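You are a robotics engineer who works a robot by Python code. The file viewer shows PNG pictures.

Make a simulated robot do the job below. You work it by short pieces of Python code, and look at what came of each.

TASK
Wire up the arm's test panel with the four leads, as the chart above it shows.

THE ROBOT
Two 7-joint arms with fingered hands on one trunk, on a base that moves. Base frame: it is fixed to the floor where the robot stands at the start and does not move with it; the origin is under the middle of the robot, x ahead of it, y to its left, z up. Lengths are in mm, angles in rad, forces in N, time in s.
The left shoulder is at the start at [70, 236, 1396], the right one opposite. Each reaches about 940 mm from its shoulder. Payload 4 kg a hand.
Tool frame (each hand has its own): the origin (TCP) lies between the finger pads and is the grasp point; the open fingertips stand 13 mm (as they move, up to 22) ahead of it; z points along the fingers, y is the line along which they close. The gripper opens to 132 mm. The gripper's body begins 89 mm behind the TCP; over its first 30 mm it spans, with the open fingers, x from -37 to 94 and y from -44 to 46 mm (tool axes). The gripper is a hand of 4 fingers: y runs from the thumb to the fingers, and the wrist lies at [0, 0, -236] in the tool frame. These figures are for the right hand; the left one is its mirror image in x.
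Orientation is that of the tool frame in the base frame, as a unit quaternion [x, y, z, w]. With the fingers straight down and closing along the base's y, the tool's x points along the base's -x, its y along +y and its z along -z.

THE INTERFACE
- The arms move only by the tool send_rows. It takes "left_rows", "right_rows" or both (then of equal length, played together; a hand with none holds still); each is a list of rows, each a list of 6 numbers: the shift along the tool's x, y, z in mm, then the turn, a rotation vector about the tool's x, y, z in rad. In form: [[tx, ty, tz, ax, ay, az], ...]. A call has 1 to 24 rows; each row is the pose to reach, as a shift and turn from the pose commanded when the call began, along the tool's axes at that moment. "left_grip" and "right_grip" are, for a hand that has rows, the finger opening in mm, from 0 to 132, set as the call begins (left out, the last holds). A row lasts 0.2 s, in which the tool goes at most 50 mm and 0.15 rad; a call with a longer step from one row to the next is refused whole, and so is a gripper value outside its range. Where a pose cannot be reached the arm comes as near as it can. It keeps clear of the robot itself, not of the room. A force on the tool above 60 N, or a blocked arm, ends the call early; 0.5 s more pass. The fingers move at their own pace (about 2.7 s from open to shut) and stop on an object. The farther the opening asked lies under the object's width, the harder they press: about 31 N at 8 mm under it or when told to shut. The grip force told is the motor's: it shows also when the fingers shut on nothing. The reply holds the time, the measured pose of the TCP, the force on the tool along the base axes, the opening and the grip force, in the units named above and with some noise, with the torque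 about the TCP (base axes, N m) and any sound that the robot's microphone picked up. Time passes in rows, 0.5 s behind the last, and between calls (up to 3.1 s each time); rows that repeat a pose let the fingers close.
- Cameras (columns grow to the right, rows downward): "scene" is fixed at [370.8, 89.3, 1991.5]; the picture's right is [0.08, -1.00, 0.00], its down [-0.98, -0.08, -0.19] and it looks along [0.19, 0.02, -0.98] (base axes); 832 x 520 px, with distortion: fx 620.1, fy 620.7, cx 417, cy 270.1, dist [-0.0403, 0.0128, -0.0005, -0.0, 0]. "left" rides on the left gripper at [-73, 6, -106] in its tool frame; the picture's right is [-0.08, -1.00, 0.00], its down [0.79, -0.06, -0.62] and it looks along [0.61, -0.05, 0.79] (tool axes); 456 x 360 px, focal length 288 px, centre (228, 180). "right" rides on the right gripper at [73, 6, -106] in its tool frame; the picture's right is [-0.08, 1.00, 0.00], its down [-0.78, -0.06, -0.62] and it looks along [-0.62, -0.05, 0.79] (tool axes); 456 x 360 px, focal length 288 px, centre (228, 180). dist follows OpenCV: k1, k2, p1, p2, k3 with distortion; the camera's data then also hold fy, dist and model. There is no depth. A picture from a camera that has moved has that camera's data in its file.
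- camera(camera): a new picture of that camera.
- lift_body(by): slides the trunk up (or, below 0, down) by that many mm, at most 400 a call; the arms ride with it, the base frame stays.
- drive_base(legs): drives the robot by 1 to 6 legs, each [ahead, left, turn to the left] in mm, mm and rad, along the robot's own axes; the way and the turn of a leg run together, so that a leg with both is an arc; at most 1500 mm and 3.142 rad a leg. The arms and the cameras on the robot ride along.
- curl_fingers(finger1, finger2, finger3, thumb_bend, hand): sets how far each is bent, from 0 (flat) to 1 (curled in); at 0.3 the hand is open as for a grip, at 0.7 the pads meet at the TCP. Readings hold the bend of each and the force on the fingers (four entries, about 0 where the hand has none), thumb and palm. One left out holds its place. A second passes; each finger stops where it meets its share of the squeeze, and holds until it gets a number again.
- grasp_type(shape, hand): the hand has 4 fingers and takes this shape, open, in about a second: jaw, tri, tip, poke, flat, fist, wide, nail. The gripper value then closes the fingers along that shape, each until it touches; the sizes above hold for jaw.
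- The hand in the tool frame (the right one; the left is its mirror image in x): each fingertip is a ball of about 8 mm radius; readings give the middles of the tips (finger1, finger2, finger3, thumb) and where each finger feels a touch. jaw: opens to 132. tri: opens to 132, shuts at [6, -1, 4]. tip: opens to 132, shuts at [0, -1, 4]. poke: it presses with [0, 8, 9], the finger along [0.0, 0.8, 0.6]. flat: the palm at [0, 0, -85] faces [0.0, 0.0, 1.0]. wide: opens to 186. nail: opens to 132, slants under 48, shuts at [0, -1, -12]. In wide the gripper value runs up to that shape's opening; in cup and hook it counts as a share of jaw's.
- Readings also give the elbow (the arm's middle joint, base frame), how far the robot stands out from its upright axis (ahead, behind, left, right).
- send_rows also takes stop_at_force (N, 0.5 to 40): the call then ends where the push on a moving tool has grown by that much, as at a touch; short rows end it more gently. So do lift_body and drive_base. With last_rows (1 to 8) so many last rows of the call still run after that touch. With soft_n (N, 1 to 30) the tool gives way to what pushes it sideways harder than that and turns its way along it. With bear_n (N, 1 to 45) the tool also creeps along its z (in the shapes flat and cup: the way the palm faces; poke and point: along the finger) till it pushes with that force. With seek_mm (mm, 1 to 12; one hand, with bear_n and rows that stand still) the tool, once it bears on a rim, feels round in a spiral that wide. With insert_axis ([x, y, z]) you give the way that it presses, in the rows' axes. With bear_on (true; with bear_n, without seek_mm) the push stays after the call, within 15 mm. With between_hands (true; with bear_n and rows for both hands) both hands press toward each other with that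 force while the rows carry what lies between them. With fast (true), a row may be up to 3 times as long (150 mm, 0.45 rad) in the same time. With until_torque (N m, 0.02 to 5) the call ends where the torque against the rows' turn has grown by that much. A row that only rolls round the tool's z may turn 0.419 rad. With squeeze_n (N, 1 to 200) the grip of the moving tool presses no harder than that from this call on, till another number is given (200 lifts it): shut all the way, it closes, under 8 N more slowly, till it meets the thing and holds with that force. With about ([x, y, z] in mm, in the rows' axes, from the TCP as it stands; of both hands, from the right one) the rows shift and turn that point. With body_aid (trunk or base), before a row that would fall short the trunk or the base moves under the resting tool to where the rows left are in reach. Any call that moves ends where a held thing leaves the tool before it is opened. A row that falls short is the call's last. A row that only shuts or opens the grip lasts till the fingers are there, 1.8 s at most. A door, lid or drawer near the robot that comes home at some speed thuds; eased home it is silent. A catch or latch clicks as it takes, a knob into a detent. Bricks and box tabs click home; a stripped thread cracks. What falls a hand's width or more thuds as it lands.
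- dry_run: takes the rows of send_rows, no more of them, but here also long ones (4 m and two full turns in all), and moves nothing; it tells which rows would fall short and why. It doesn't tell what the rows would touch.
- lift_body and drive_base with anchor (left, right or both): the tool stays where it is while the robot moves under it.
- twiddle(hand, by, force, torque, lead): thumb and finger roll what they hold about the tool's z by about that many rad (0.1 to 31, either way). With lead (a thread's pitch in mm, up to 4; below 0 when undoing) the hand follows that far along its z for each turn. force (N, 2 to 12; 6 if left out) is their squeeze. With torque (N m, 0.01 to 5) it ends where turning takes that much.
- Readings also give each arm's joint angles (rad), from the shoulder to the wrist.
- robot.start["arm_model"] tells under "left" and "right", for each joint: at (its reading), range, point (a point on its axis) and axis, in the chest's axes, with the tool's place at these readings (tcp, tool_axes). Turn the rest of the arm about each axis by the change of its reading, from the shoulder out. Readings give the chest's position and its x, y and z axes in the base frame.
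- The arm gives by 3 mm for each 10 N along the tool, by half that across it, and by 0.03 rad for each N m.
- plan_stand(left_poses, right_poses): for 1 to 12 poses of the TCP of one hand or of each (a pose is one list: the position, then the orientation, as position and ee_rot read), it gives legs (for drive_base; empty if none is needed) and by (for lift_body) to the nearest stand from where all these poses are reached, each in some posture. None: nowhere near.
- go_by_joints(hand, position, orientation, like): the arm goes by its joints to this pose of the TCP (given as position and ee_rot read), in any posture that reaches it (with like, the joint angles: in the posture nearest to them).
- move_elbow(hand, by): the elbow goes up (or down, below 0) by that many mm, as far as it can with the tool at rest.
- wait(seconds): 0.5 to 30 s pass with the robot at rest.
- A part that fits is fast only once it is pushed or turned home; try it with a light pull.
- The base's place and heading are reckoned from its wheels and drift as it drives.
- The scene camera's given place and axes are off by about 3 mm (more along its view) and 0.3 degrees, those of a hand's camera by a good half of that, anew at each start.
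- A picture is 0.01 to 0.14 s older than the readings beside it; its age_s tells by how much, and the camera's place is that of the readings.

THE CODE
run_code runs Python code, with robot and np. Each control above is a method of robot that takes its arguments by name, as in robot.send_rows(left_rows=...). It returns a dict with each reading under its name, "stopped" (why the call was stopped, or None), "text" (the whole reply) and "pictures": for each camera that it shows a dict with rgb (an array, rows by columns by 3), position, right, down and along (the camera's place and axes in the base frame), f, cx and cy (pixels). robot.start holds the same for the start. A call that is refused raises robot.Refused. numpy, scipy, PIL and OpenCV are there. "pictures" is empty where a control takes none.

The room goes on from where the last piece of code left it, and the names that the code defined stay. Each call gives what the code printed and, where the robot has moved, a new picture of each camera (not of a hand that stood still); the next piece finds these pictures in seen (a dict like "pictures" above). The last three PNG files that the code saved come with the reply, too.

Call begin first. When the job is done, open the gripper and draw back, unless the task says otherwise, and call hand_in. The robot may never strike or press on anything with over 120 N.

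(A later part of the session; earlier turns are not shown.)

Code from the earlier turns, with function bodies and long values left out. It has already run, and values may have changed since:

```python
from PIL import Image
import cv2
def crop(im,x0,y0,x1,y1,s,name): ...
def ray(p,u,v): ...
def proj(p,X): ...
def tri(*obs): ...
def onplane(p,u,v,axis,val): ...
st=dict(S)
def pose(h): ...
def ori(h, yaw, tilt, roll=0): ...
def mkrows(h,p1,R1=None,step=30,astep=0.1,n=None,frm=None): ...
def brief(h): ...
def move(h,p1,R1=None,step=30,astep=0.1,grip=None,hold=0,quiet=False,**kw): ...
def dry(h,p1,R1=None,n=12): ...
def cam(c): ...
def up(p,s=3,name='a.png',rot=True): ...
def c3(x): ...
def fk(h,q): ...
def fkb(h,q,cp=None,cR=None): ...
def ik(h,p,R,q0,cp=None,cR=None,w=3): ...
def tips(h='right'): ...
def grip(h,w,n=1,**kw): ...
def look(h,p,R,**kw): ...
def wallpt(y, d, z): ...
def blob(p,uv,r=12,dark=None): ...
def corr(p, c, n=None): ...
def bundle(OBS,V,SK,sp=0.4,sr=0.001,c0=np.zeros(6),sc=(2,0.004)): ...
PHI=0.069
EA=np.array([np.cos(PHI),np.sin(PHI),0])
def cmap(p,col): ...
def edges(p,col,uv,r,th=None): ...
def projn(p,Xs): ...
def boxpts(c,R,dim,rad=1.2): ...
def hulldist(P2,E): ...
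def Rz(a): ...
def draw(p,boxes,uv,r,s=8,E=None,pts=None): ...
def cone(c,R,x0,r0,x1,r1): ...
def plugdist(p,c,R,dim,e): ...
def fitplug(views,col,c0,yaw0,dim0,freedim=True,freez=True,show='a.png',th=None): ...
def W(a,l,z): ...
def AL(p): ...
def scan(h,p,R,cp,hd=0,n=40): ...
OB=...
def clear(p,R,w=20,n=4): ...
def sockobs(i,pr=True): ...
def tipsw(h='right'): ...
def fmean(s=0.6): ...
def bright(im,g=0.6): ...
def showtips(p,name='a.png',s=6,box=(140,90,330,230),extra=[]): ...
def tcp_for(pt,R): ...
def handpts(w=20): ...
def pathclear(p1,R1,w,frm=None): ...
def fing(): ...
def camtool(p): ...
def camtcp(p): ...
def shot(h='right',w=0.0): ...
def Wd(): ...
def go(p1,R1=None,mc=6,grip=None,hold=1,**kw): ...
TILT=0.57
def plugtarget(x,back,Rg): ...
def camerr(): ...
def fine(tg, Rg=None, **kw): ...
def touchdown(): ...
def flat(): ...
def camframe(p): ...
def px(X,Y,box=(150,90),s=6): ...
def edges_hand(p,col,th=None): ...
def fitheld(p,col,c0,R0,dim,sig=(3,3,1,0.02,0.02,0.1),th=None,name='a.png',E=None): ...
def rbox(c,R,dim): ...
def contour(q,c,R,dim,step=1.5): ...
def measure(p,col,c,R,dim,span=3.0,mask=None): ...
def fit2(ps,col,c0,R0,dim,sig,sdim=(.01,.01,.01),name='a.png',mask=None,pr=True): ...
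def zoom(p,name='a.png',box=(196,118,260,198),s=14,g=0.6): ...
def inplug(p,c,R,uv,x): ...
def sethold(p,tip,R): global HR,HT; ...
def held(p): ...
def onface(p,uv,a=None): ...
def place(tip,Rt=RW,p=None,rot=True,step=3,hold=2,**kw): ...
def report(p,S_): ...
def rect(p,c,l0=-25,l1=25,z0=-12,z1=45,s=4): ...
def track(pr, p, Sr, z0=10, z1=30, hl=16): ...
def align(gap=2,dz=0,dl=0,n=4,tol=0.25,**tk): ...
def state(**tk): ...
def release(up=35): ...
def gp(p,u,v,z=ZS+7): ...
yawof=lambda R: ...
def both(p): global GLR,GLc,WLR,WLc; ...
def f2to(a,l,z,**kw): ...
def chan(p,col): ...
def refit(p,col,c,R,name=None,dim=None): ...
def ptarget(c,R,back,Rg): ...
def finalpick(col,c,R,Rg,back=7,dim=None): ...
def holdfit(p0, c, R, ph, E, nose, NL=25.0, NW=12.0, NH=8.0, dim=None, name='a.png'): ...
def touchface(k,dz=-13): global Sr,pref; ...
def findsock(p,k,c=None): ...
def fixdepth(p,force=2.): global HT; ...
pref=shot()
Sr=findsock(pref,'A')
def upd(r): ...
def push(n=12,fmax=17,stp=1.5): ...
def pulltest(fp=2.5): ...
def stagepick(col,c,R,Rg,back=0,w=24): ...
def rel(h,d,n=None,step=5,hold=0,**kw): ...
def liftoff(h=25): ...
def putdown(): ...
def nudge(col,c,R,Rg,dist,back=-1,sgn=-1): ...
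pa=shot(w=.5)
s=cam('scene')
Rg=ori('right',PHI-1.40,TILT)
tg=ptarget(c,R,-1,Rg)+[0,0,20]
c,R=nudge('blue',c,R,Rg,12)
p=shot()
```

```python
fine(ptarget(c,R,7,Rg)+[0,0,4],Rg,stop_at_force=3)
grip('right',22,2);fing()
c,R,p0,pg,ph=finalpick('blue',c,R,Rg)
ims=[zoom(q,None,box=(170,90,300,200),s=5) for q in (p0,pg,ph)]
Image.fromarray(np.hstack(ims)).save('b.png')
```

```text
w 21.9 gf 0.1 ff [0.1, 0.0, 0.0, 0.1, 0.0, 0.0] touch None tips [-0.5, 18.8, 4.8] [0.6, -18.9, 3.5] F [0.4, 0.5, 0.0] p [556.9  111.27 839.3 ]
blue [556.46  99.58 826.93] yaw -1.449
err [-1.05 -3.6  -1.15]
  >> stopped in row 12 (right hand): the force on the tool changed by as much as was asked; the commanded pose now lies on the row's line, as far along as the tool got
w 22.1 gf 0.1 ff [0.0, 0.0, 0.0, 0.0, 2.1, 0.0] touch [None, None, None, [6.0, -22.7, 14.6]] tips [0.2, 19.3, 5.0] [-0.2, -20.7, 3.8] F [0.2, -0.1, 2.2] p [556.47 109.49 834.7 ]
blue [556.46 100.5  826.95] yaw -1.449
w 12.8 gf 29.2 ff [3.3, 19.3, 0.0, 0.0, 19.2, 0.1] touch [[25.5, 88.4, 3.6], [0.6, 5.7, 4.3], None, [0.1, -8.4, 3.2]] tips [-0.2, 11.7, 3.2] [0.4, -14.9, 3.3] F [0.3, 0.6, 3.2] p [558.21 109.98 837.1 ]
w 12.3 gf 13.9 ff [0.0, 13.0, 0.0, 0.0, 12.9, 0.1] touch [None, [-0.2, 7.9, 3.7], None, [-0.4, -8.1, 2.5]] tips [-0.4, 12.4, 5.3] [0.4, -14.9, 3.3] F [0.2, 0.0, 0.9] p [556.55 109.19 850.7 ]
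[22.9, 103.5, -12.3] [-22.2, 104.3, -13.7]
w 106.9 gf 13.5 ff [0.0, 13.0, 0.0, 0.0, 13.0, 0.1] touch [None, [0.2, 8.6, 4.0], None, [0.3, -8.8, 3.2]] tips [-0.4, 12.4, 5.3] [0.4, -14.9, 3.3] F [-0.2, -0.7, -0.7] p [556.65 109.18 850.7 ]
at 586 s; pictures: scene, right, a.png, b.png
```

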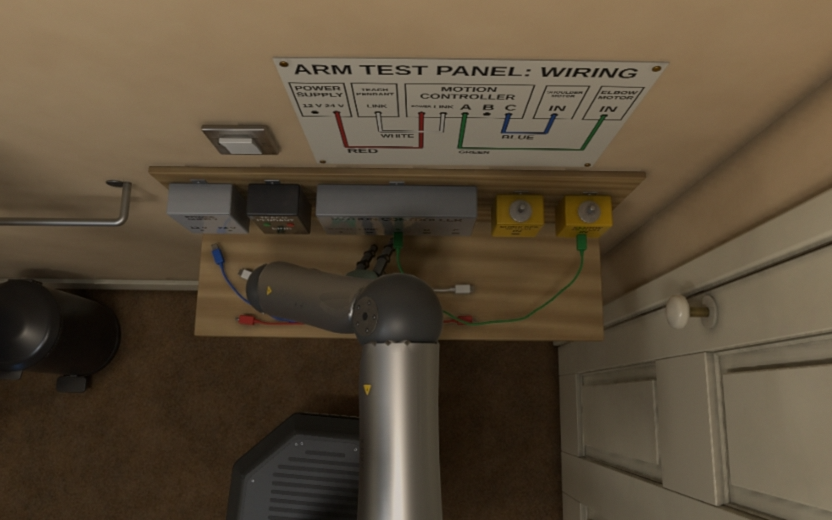

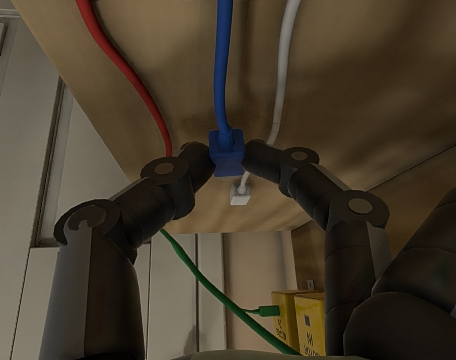

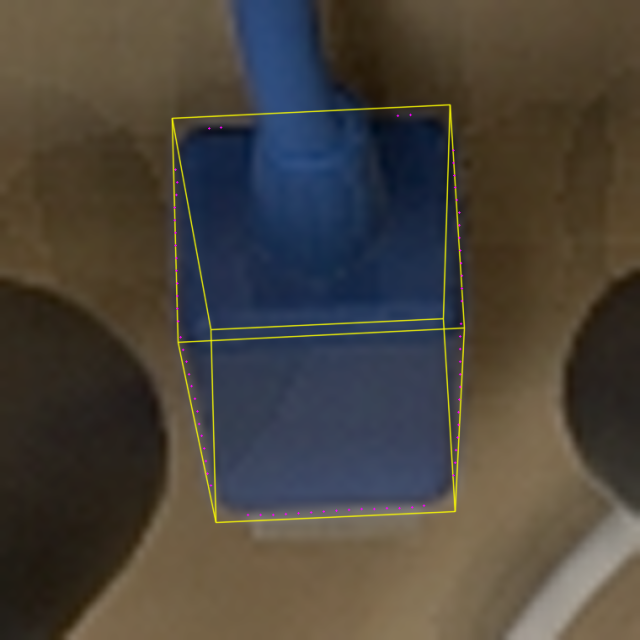

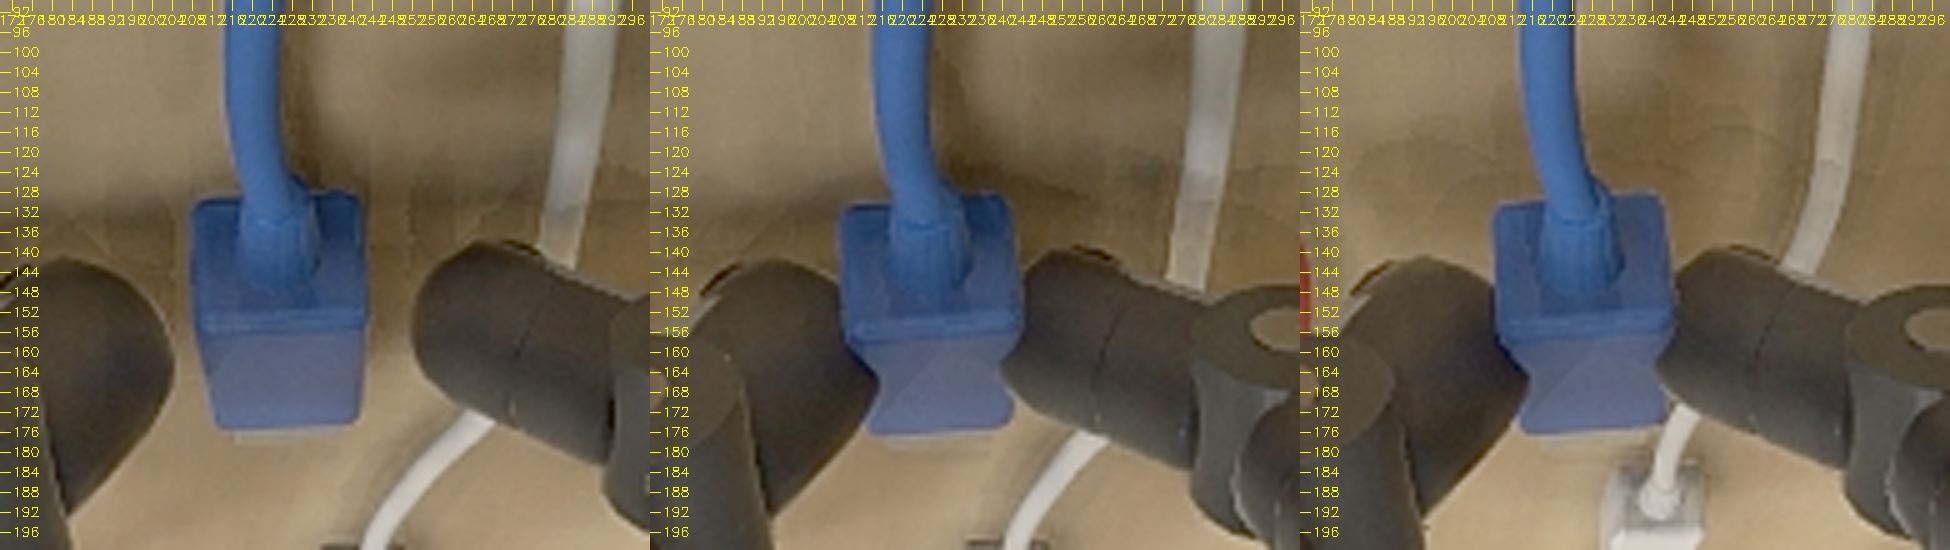

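```python
go(W(540,150,885),ori('right',PHI-1.3,TILT),step=12)
go(W(520,160,960),ori('right',PHI-0.9,TILT),step=15)
go(W(520,110,1000),ori('right',PHI-0.3,TILT),step=15);fing()
p=shot(w=.5)
```

```text
at [539.86 150.54 883.2 ] err [-0.14  0.54 -1.8 ] aerr 0.006 F [-1.6  0.3  0. ] gf 12.6 clr (13.4, 'sp', 'ctrl') J [ 1.8 -0.1 -2.3  1.7 -1.4 -0.   2.9]
at [520.02 159.33 960.  ] err [ 0.02 -0.67  0.  ] aerr 0.008 F [ 0.   0.  -0.7] gf 12.7 clr (12.9, 'sp', 'ctrl') J [ 2.  -0.  -2.3  2.1 -1.3 -0.1  2.8]
at [ 521.23  111.53 1001.9 ] err [1.23 1.53 1.9 ] aerr 0.003 F [-0.3 -0.3 -0.4] gf 12.8 clr (43.0, 'sp', 'ctrl') J [ 2.2  0.4 -2.3  2.4 -1.2 -0.5  2.1]
w 106.9 gf 12.8 ff [0.0, 12.8, 0.0, 0.0, 12.8, 0.1] touch [None, [0.0, 7.7, 4.5], None, [0.6, -9.0, 2.8]] tips [-0.4, 12.4, 5.3] [0.4, -14.9, 3.3] F [-0.3, -0.3, -0.4] p [ 521.23  111.53 1001.9 ]
at 592 s; pictures: scene, right
```

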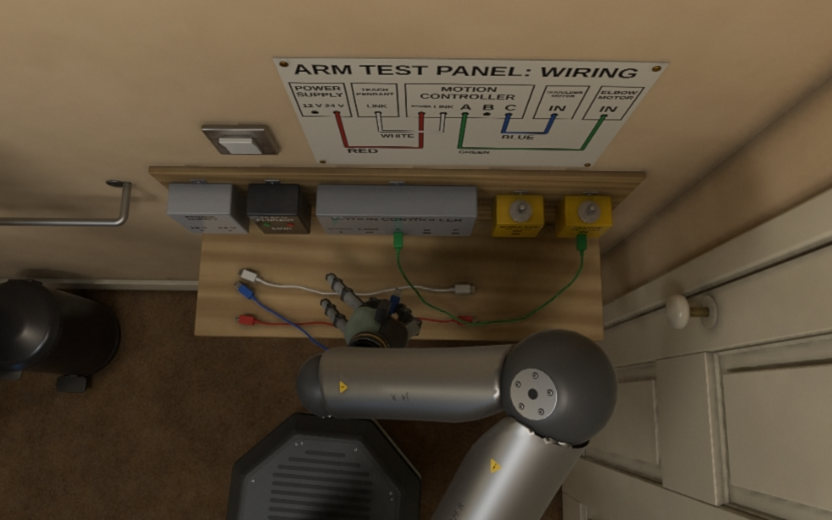

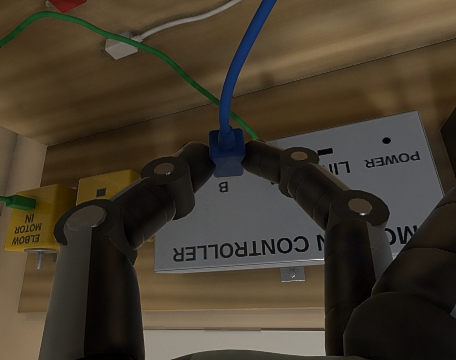

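```python
for a,y in [(560,-0.5),(570,-0.4),(575,-0.3),(555,-0.6)]:
    print(a,y,clear(W(a,90,990),ori('right',PHI+y,TILT),14,2))
go(W(560,100,990),ori('right',PHI-0.5,TILT),step=12)
go(W(560,30,985),ori('right',PHI-0.5,TILT),step=12);fing()
s=cam('scene');crop(s,(180,200,640,400),3,'a.png') if False else None
Image.fromarray(cv2.resize(s['rgb'][200:400,180:640],None,fx=3,fy=3,interpolation=cv2.INTER_CUBIC)).save('a.png')
def sc(name='a.png',box=(180,200,640,400),s_=3):
    s=cam('scene');Image.fromarray(cv2.resize(bright(s['rgb'],0.8)[box[1]:box[3],box[0]:box[2]],None,fx=s_,fy=s_,interpolation=cv2.INTER_CUBIC)).save(name);return s
```

```text
560 -0.5 [(30.5, 'sp', 'ctrl'), (39.3, 'spk', 'ctrl')]
570 -0.4 [(29.2, 'sp', 'ctrl'), (37.3, 'spk', 'ctrl')]
575 -0.3 [(33.5, 'sp', 'ctrl'), (40.7, 'spk', 'ctrl')]
555 -0.6 [(27.4, 'sp', 'ctrl'), (36.8, 'spk', 'ctrl')]
at [560.87  97.76 988.6 ] err [ 0.87 -2.24 -1.4 ] aerr 0.003 F [ 0.1 -0.3 -1.2] gf 13.4 clr (30.5, 'sp', 'ctrl') J [ 2.1  0.4 -2.3  2.2 -1.2 -0.4  2.2]
at [558.64  29.15 984.8 ] err [-1.36 -0.85 -0.2 ] aerr 0.003 F [ 0.9 -0.4 -0.1] gf 12.7 clr (29.9, 'sp', 'ctrl') J [ 2.1  0.6 -2.3  2.3 -1.2 -0.5  1.9]
w 106.9 gf 12.7 ff [0.1, 12.8, 0.0, 0.0, 12.7, 0.1] touch [None, [0.2, 7.7, 3.6], None, [0.1, -7.6, 3.0]] tips [-0.4, 12.4, 5.3] [0.4, -14.9, 3.3] F [0.9, -0.4, -0.1] p [558.64  29.15 984.8 ]
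at 595 s; pictures: scene, right, a.png
```

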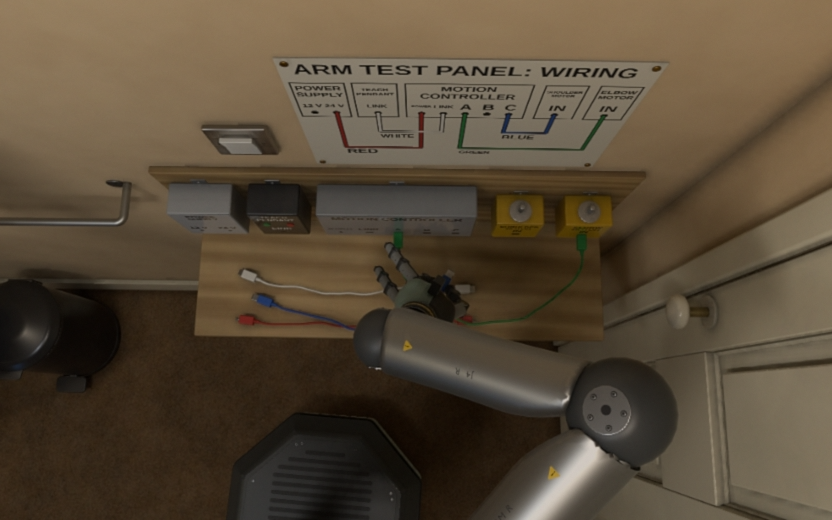

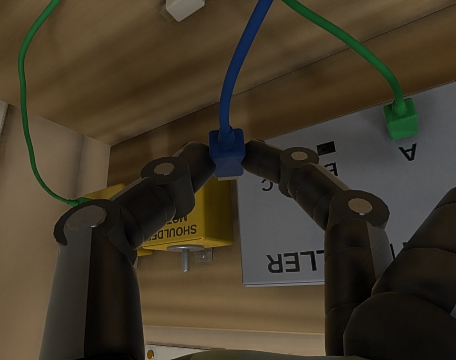

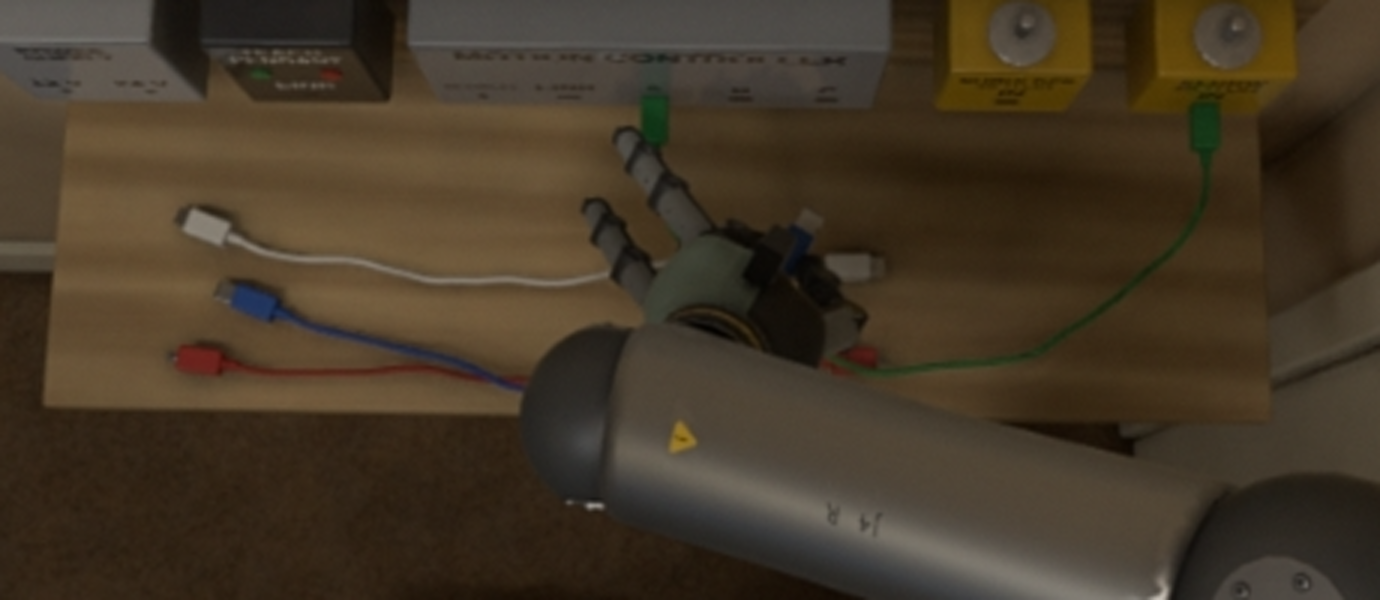

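```python
go(W(585,-20,985),ori('right',PHI-0.35,TILT),step=10)
go(W(592,-101,960),ori('right',PHI-0.25,TILT),step=10)
go(W(605,-101,935),ori('right',PHI+0.04,TILT),step=8,hold=2);fing()
ph=shot(w=.5);zoom(ph,'b.png');s=sc()
```

```text
at [583.76 -19.29 985.1 ] err [-1.24  0.71  0.1 ] aerr 0.004 F [ 0.   0.4 -0.1] gf 12.4 clr (18.8, 'sp', 'ctrl') J [ 2.   1.  -2.2  2.2 -1.1 -0.5  1.4]
at [ 591.97 -100.65  960.2 ] err [-0.03  0.35  0.2 ] aerr 0.006 F [-0.4 -0.2  0.2] gf 12.9 clr (20.0, 'sp', 'ctrl') J [ 1.9  1.2 -2.2  2.1 -0.9 -0.5  0.9]
at [ 606.07 -101.13  934.1 ] err [ 1.07 -0.13 -0.9 ] aerr 0.005 F [-0.2 -0.6  0.2] gf 12.8 clr (21.3, 'sp', 'ctrl') J [ 1.8  1.3 -2.1  2.  -0.7 -0.3  0.4]
w 106.9 gf 12.8 ff [0.1, 12.5, 0.0, 0.1, 12.4, 0.0] touch [None, [-0.3, 8.0, 3.2], None, [0.0, -7.6, 2.8]] tips [-0.4, 12.4, 5.3] [0.4, -14.9, 3.3] F [-0.2, -0.6, 0.2] p [ 606.07 -101.13  934.1 ]
at 602 s; pictures: scene, right, b.png, a.png
```

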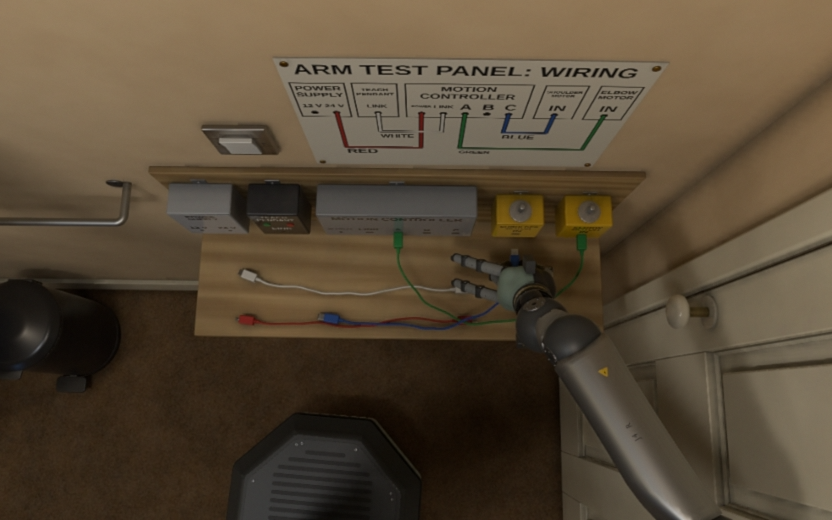

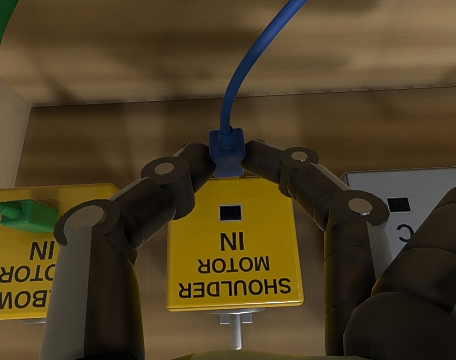

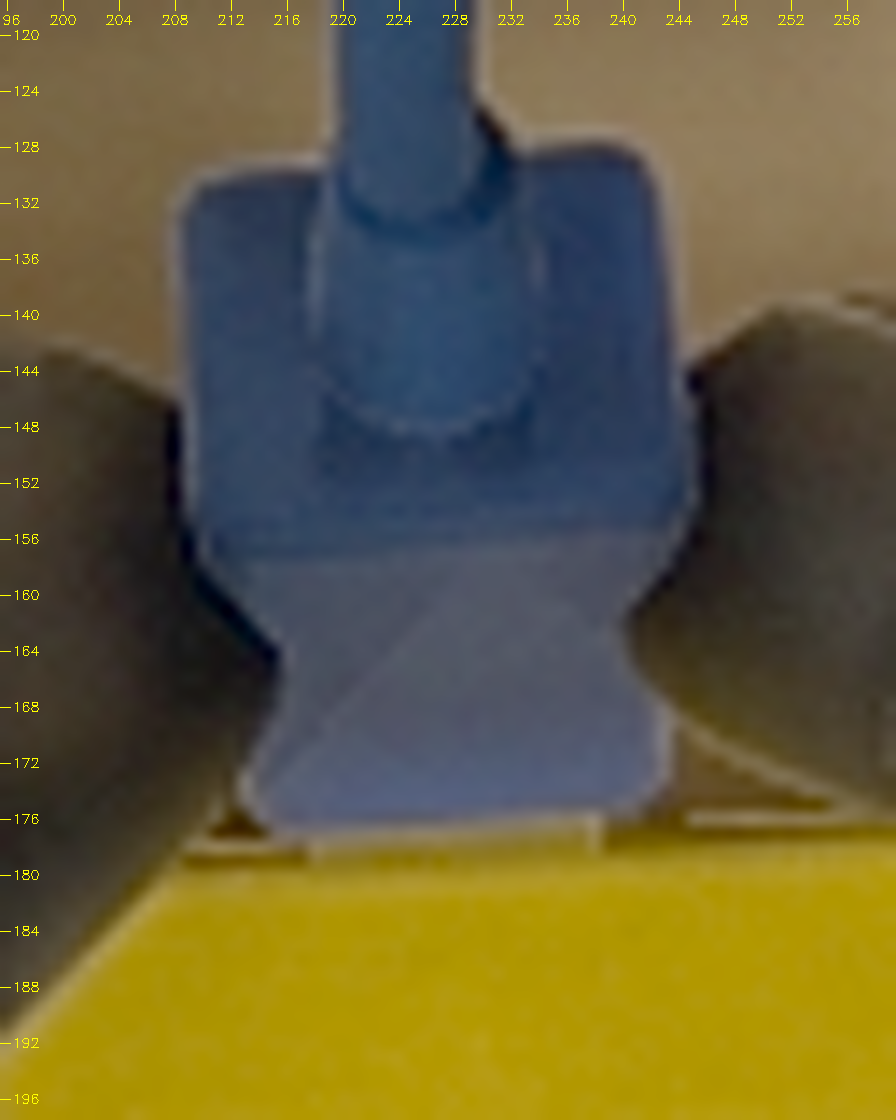

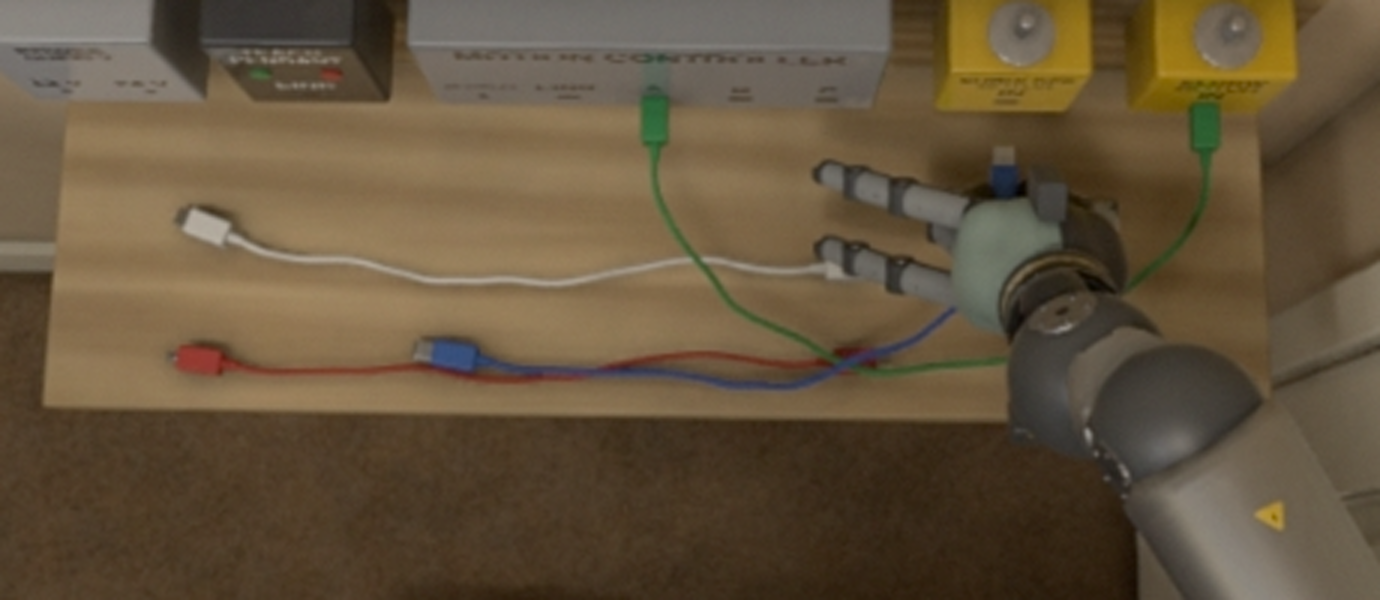

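```python
def zp(P,box=(196,118),s=14):return [(box[0]+x/s-.5,box[1]+y/s-.5) for x,y in P]
E=zp([(180,220),(184,330),(188,450),(661,200),(675,300),(683,360),(240,175),(300,170),(550,150),(600,146),(290,836),(450,826),(600,814),(243,790),(671,750)])
holdfit(p0,c,R,ph,E,zp([(307,863),(603,846)]))
touchface('sh')
```

```text
shift [-0.32  0.53  0.5 ] rot [-29.19  -5.09  -1.59] dim [28.   16.08 14.15] res [-0.4 -0.1  0.6 -0.7  0.1  0.6 -0.3 -0.1  0.3  0.3 -0.2  0.3  0.1 -0.1  0.6  0.7  0.5 -0.1 -0.4]
tip in tool [-23.95  -1.97  25.1 ] plug rot in world [-26.66   3.74  -3.31]
sh [ 661.   -100.95  945.71] size 13.0 9.25 area 112.0
tip-socket (a,l,z) [-20.52  -0.19 -19.18] rot mrad [-26.66   3.74  -3.31] F [0.4, 0.1, -1.3]
sh [ 661.   -101.72  945.07] size 13.25 9.125 area 112.25
tip-socket (a,l,z) [ -9.7   -0.07 -12.29] rot mrad [-0.2   1.46 -4.29] F [-0.2, 0.0, 0.0]
  >> stopped in row 14 (right hand): the force on the tool changed by as much as was asked; the commanded pose now lies on the row's line, as far along as the tool got
tip-socket (a,l,z) [  1.37   1.27 -12.11] rot mrad [-1.03  0.95 -5.98] F [-1.0, -0.1, 0.5]
tip-socket (a,l,z) [  1.54   1.16 -11.88] rot mrad [-1.01  1.41 -5.96] F [-1.6, 0.3, 0.3]
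sh [ 661.   -100.26  946.3 ] size 13.125 9.0 area 112.53125
tip-socket (a,l,z) [  1.54  -0.3  -13.11] rot mrad [-1.01  1.41 -5.96] F [-1.6, 0.3, 0.3]
at 609 s; pictures: scene, right, a.png, b.png
```

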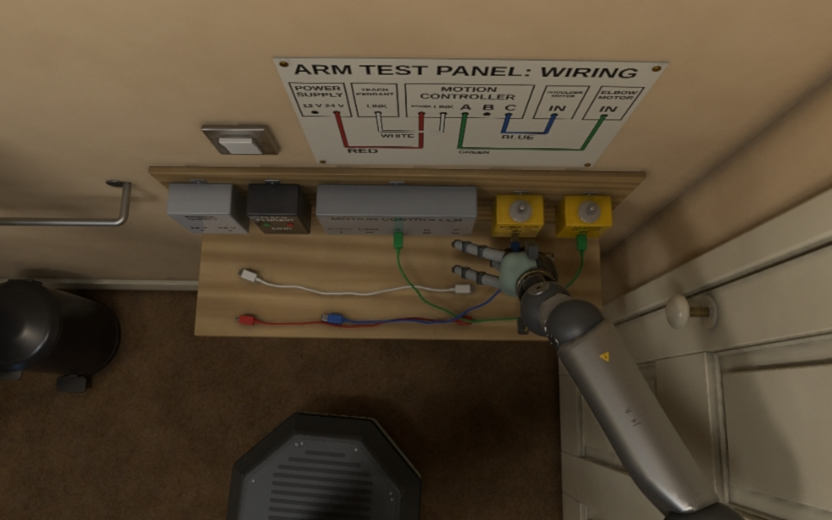

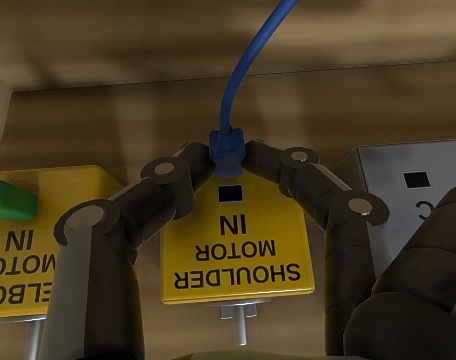

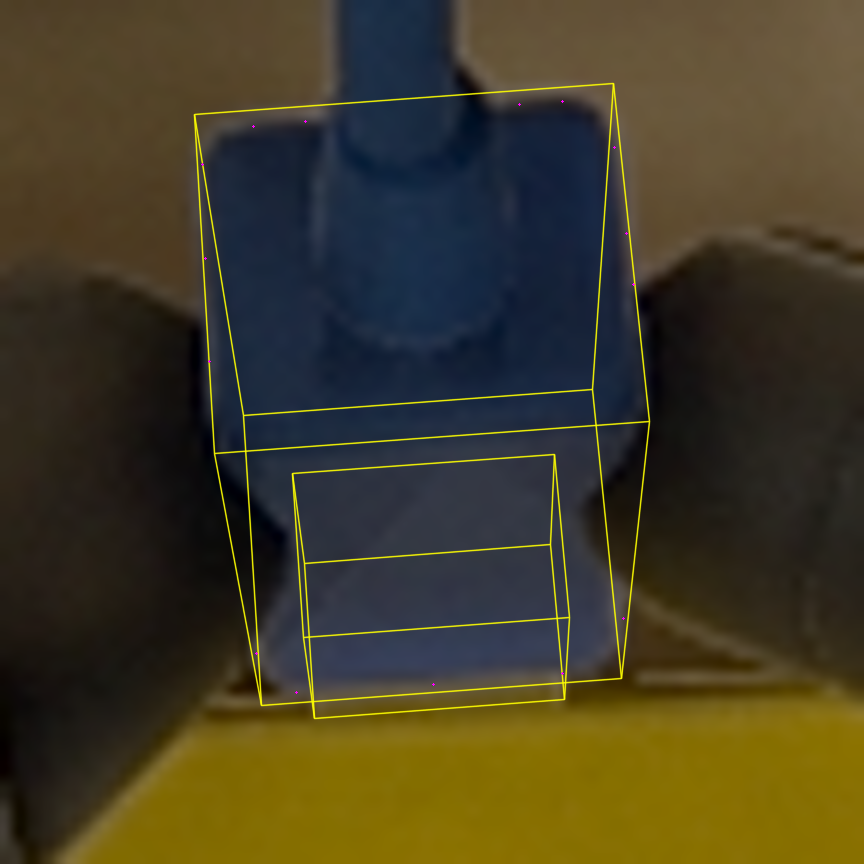

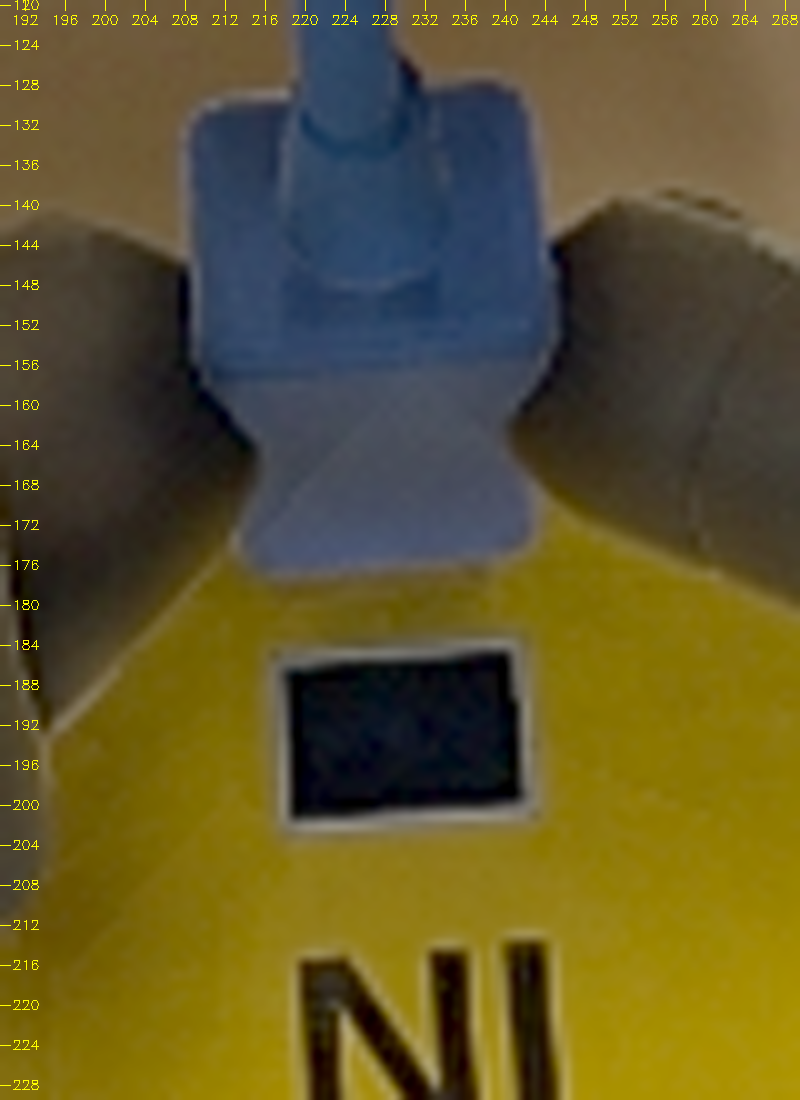

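```python
fixdepth(pref);rel('right',-4*EA,step=2)
rel('right',[0,0,Sr[2]-held(pref)[0][2]],step=3,hold=1)
TK=dict(z0=9,z1=26,hl=12)
p,S_=align(dz=-0.2,tol=0.4,**TK);zoom(p,'a.png',box=(190,120,270,230),s=8)
rel('right',6*EA,step=0.5,stop_at_force=4);p=state(**TK);zoom(p,'b.png',box=(190,120,270,230),s=8);
```

```text
depth corr [-1.54 -0.01  0.54]
0.96 tip-socket (a,l,z) [-4.91  0.68  0.  ] rot mrad [-0.27  1.33  3.21] F [-0.2, 0.9, -0.1]
0.96 tip-socket (a,l,z) [-1.42 -0.43 -0.29] rot mrad [0.16 0.79 2.79] F [0.4, -0.3, 0.2]
0.97 tip-socket (a,l,z) [-1.42 -0.47 -0.27] rot mrad [0.14 0.74 2.7 ] F [0.5, -0.3, 0.3]
0.95 tip-socket (a,l,z) [-2.74  0.35 -0.05] rot mrad [-1.43  1.3   3.56] F [1.4, 0.1, -0.3]
0.95 tip-socket (a,l,z) [ 2.38 -0.   -0.11] rot mrad [-0.75  1.29  4.31] F [-2.3, -0.2, 0.5]
at 618 s; pictures: scene, right, a.png, b.png
```

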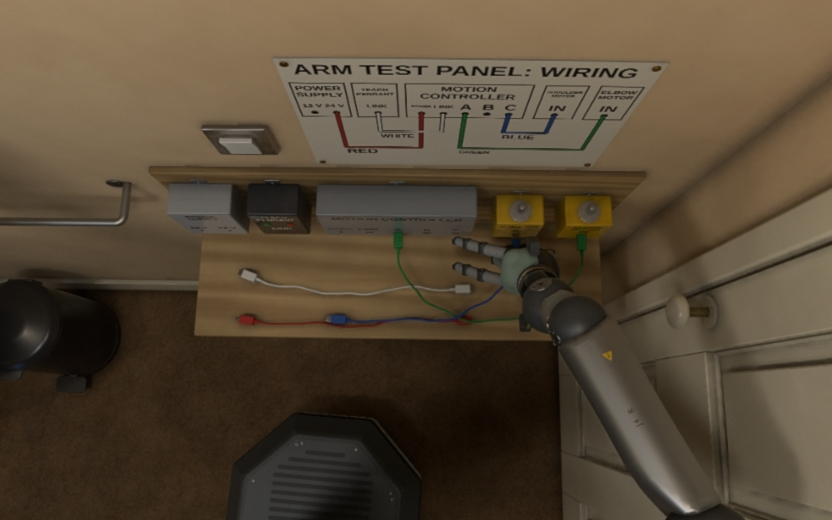

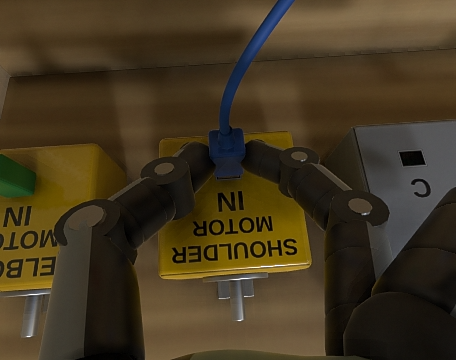

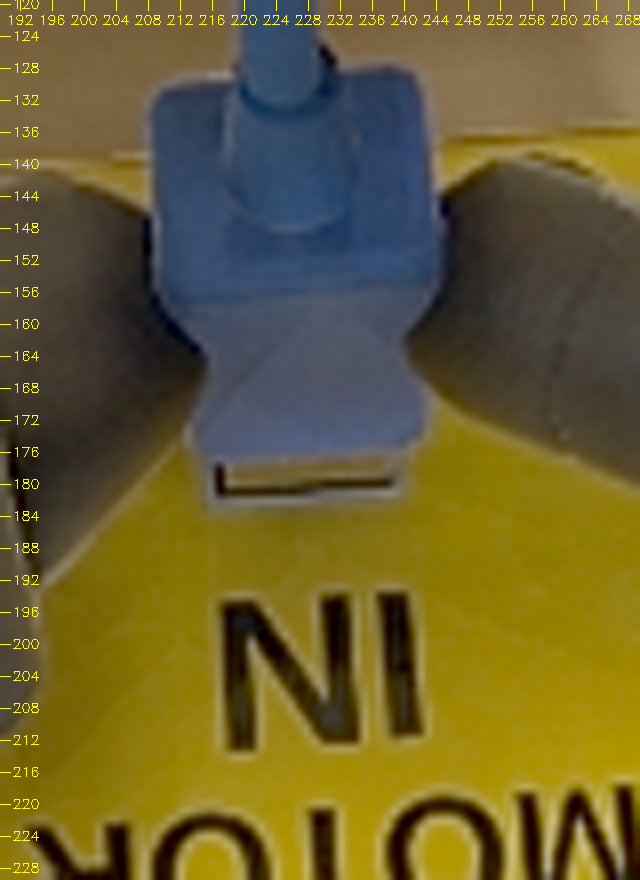

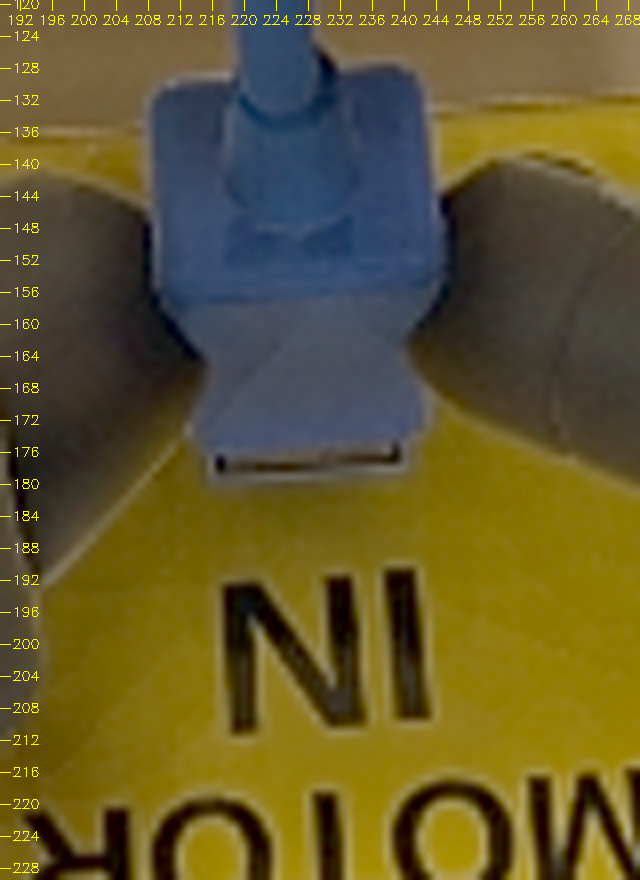

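```python
p=push()
```

```text
0.96 tip-socket (a,l,z) [ 3.22 -0.13  0.17] rot mrad [-1.05  1.98  5.12] F [-4.2, -0.9, -0.3]
0.94 tip-socket (a,l,z) [ 5.73  0.35 -0.15] rot mrad [-2.27  2.69  3.87] F [-3.3, -1.6, -0.1]
0.92 tip-socket (a,l,z) [6.18 0.22 0.07] rot mrad [-2.42  3.33  4.02] F [-4.2, -0.2, -0.2]
0.91 tip-socket (a,l,z) [ 7.99  0.15 -0.05] rot mrad [0.55 3.08 3.51] F [-6.1, -0.8, 0.5]
0.92 tip-socket (a,l,z) [ 8.55 -0.09  0.1 ] rot mrad [-1.38  4.76  3.35] F [-8.1, -1.2, 0.1]
0.91 tip-socket (a,l,z) [ 9.01 -0.21  0.13] rot mrad [-1.37  5.37  3.58] F [-8.7, -0.4, 0.7]
0.9 tip-socket (a,l,z) [ 8.22 -0.17  0.31] rot mrad [-1.04  6.43  3.78] F [-11.4, -0.4, 1.4]
  >> heard: snap
0.9 tip-socket (a,l,z) [11.7   0.25  0.1 ] rot mrad [-1.59  4.72  3.12] F [-8.7, -1.3, 0.1]
0.92 tip-socket (a,l,z) [12.64 -0.09 -0.02] rot mrad [-2.49  5.52  5.79] F [-9.4, -0.1, 0.7]
0.92 tip-socket (a,l,z) [12.99  0.04 -0.4 ] rot mrad [-2.65  6.65  5.72] F [-10.8, -0.6, 0.8]
w 106.4 gf 13.6 ff [0.1, 13.9, 0.1, 0.0, 13.7, 0.1] touch [None, [0.0, 7.9, 3.7], None, [-0.1, -8.6, 3.1]] tips [0.5, 12.5, 4.4] [0.4, -14.9, 3.3] F [-10.8, -0.6, 0.8] p [ 642.18 -100.81  954.5 ]
at 630 s; pictures: scene, right, a.png
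```

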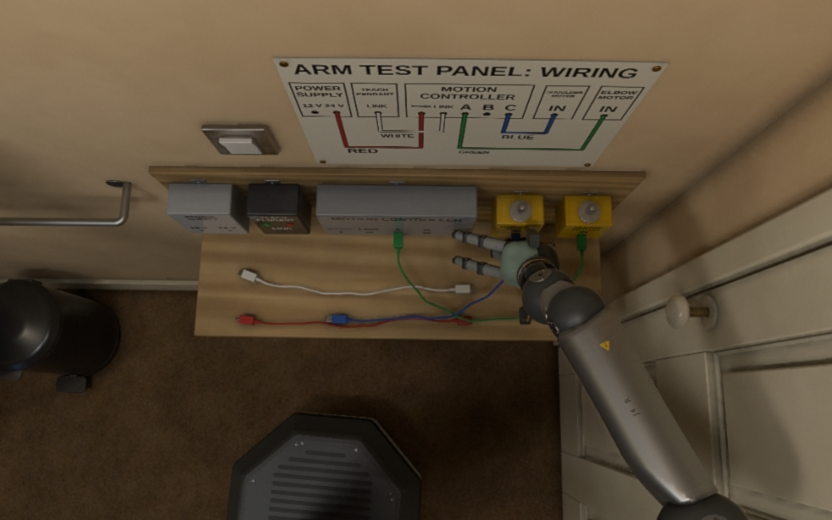

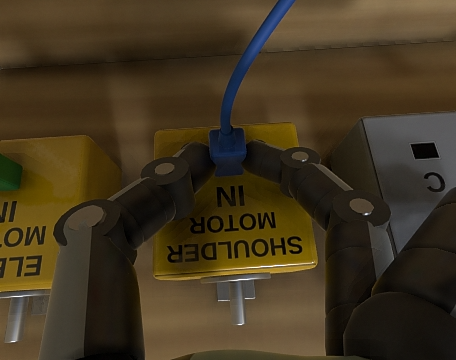

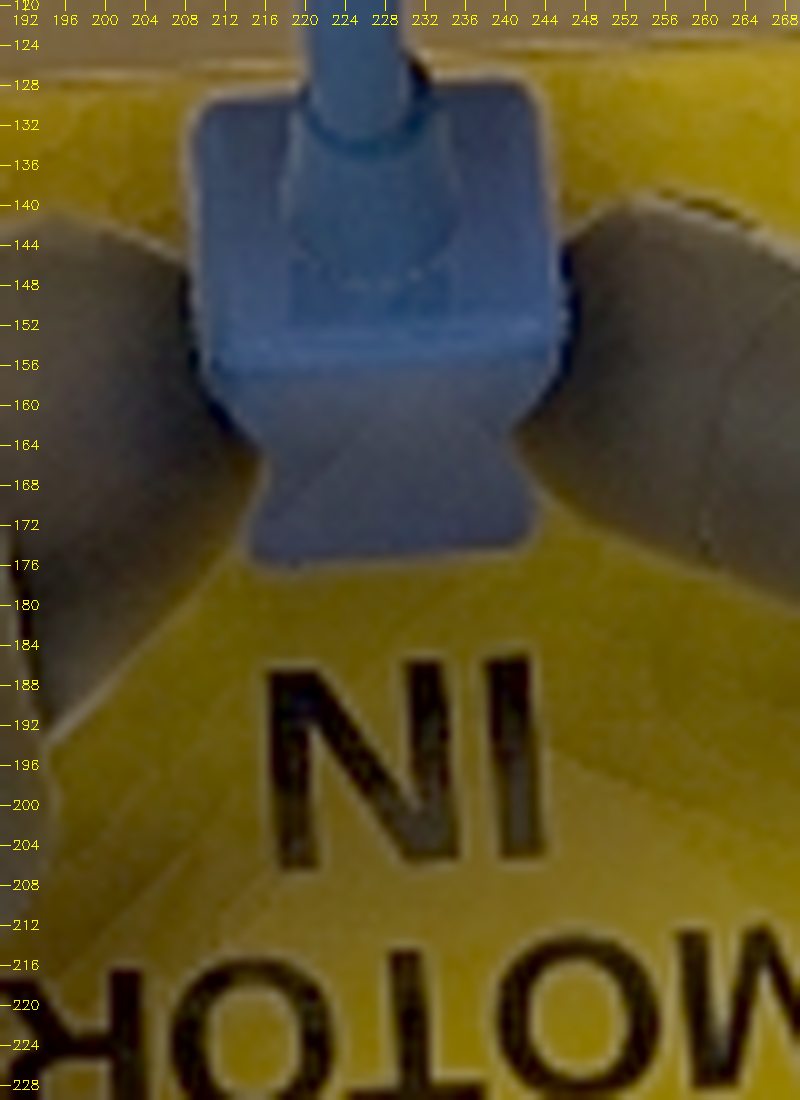

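```python
for i in range(3):
    rel('right',1.5*EA,n=2);p=state(**TK)
    if np.array(st['right_wrist_force'])@EA<-13.5:break
pulltest();release()
OB['p_sh']=([622,-111,938],[661,-91,953])
p=shot(w=.5);up(p,2,'b.png',False);s=sc()
```

```text
0.93 tip-socket (a,l,z) [14.52 -0.01 -0.9 ] rot mrad [-1.29 10.15  6.17] F [-12.5, -0.9, 0.0]
0.94 tip-socket (a,l,z) [16.09 -0.01 -0.98] rot mrad [-2.26 10.99  6.37] F [-12.7, 0.7, -0.4]
0.93 tip-socket (a,l,z) [17.76  0.02 -0.98] rot mrad [-2.1   9.02  5.94] F [-14.4, -0.3, 0.7]
0.94 tip-socket (a,l,z) [17.63  0.03 -0.86] rot mrad [-2.13  7.96  5.74] F [-11.8, 0.2, -0.4]
0.93 tip-socket (a,l,z) [17.66  0.03 -0.75] rot mrad [-2.84  7.35  3.66] F [-9.1, 0.2, -0.8]
0.94 tip-socket (a,l,z) [17.44  0.06 -0.63] rot mrad [-2.79  5.92  3.38] F [-6.1, -0.4, -1.8]
0.94 tip-socket (a,l,z) [17.35  0.12 -0.67] rot mrad [-0.94  2.2   3.26] F [-3.9, -0.1, -0.8]
0.93 tip-socket (a,l,z) [17.13  0.15 -0.55] rot mrad [-0.64  1.04  2.94] F [-2.6, 0.3, -1.7]
0.93 tip-socket (a,l,z) [15.69  0.17 -0.25] rot mrad [-1.66  0.51  4.28] F [2.1, 0.3, -1.1]
0.93 tip-socket (a,l,z) [16.59  0.26 -0.53] rot mrad [-1.31 -2.51  2.78] F [5.4, 0.6, -2.1]
[ 1.6  1.3 -0.9]
w 29.7 gf 0.1 ff [0.1, 0.0, 0.0, 0.1, 0.1, 0.0] touch None tips [0.4, 23.1, 4.9] [-0.4, -23.5, 2.9] F [-0.3, -0.5, 0.6] p [ 643.56 -101.11  952.8 ]
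[-0.5, 0.6, 0.9]
at 647 s; pictures: scene, right, b.png, a.png
```

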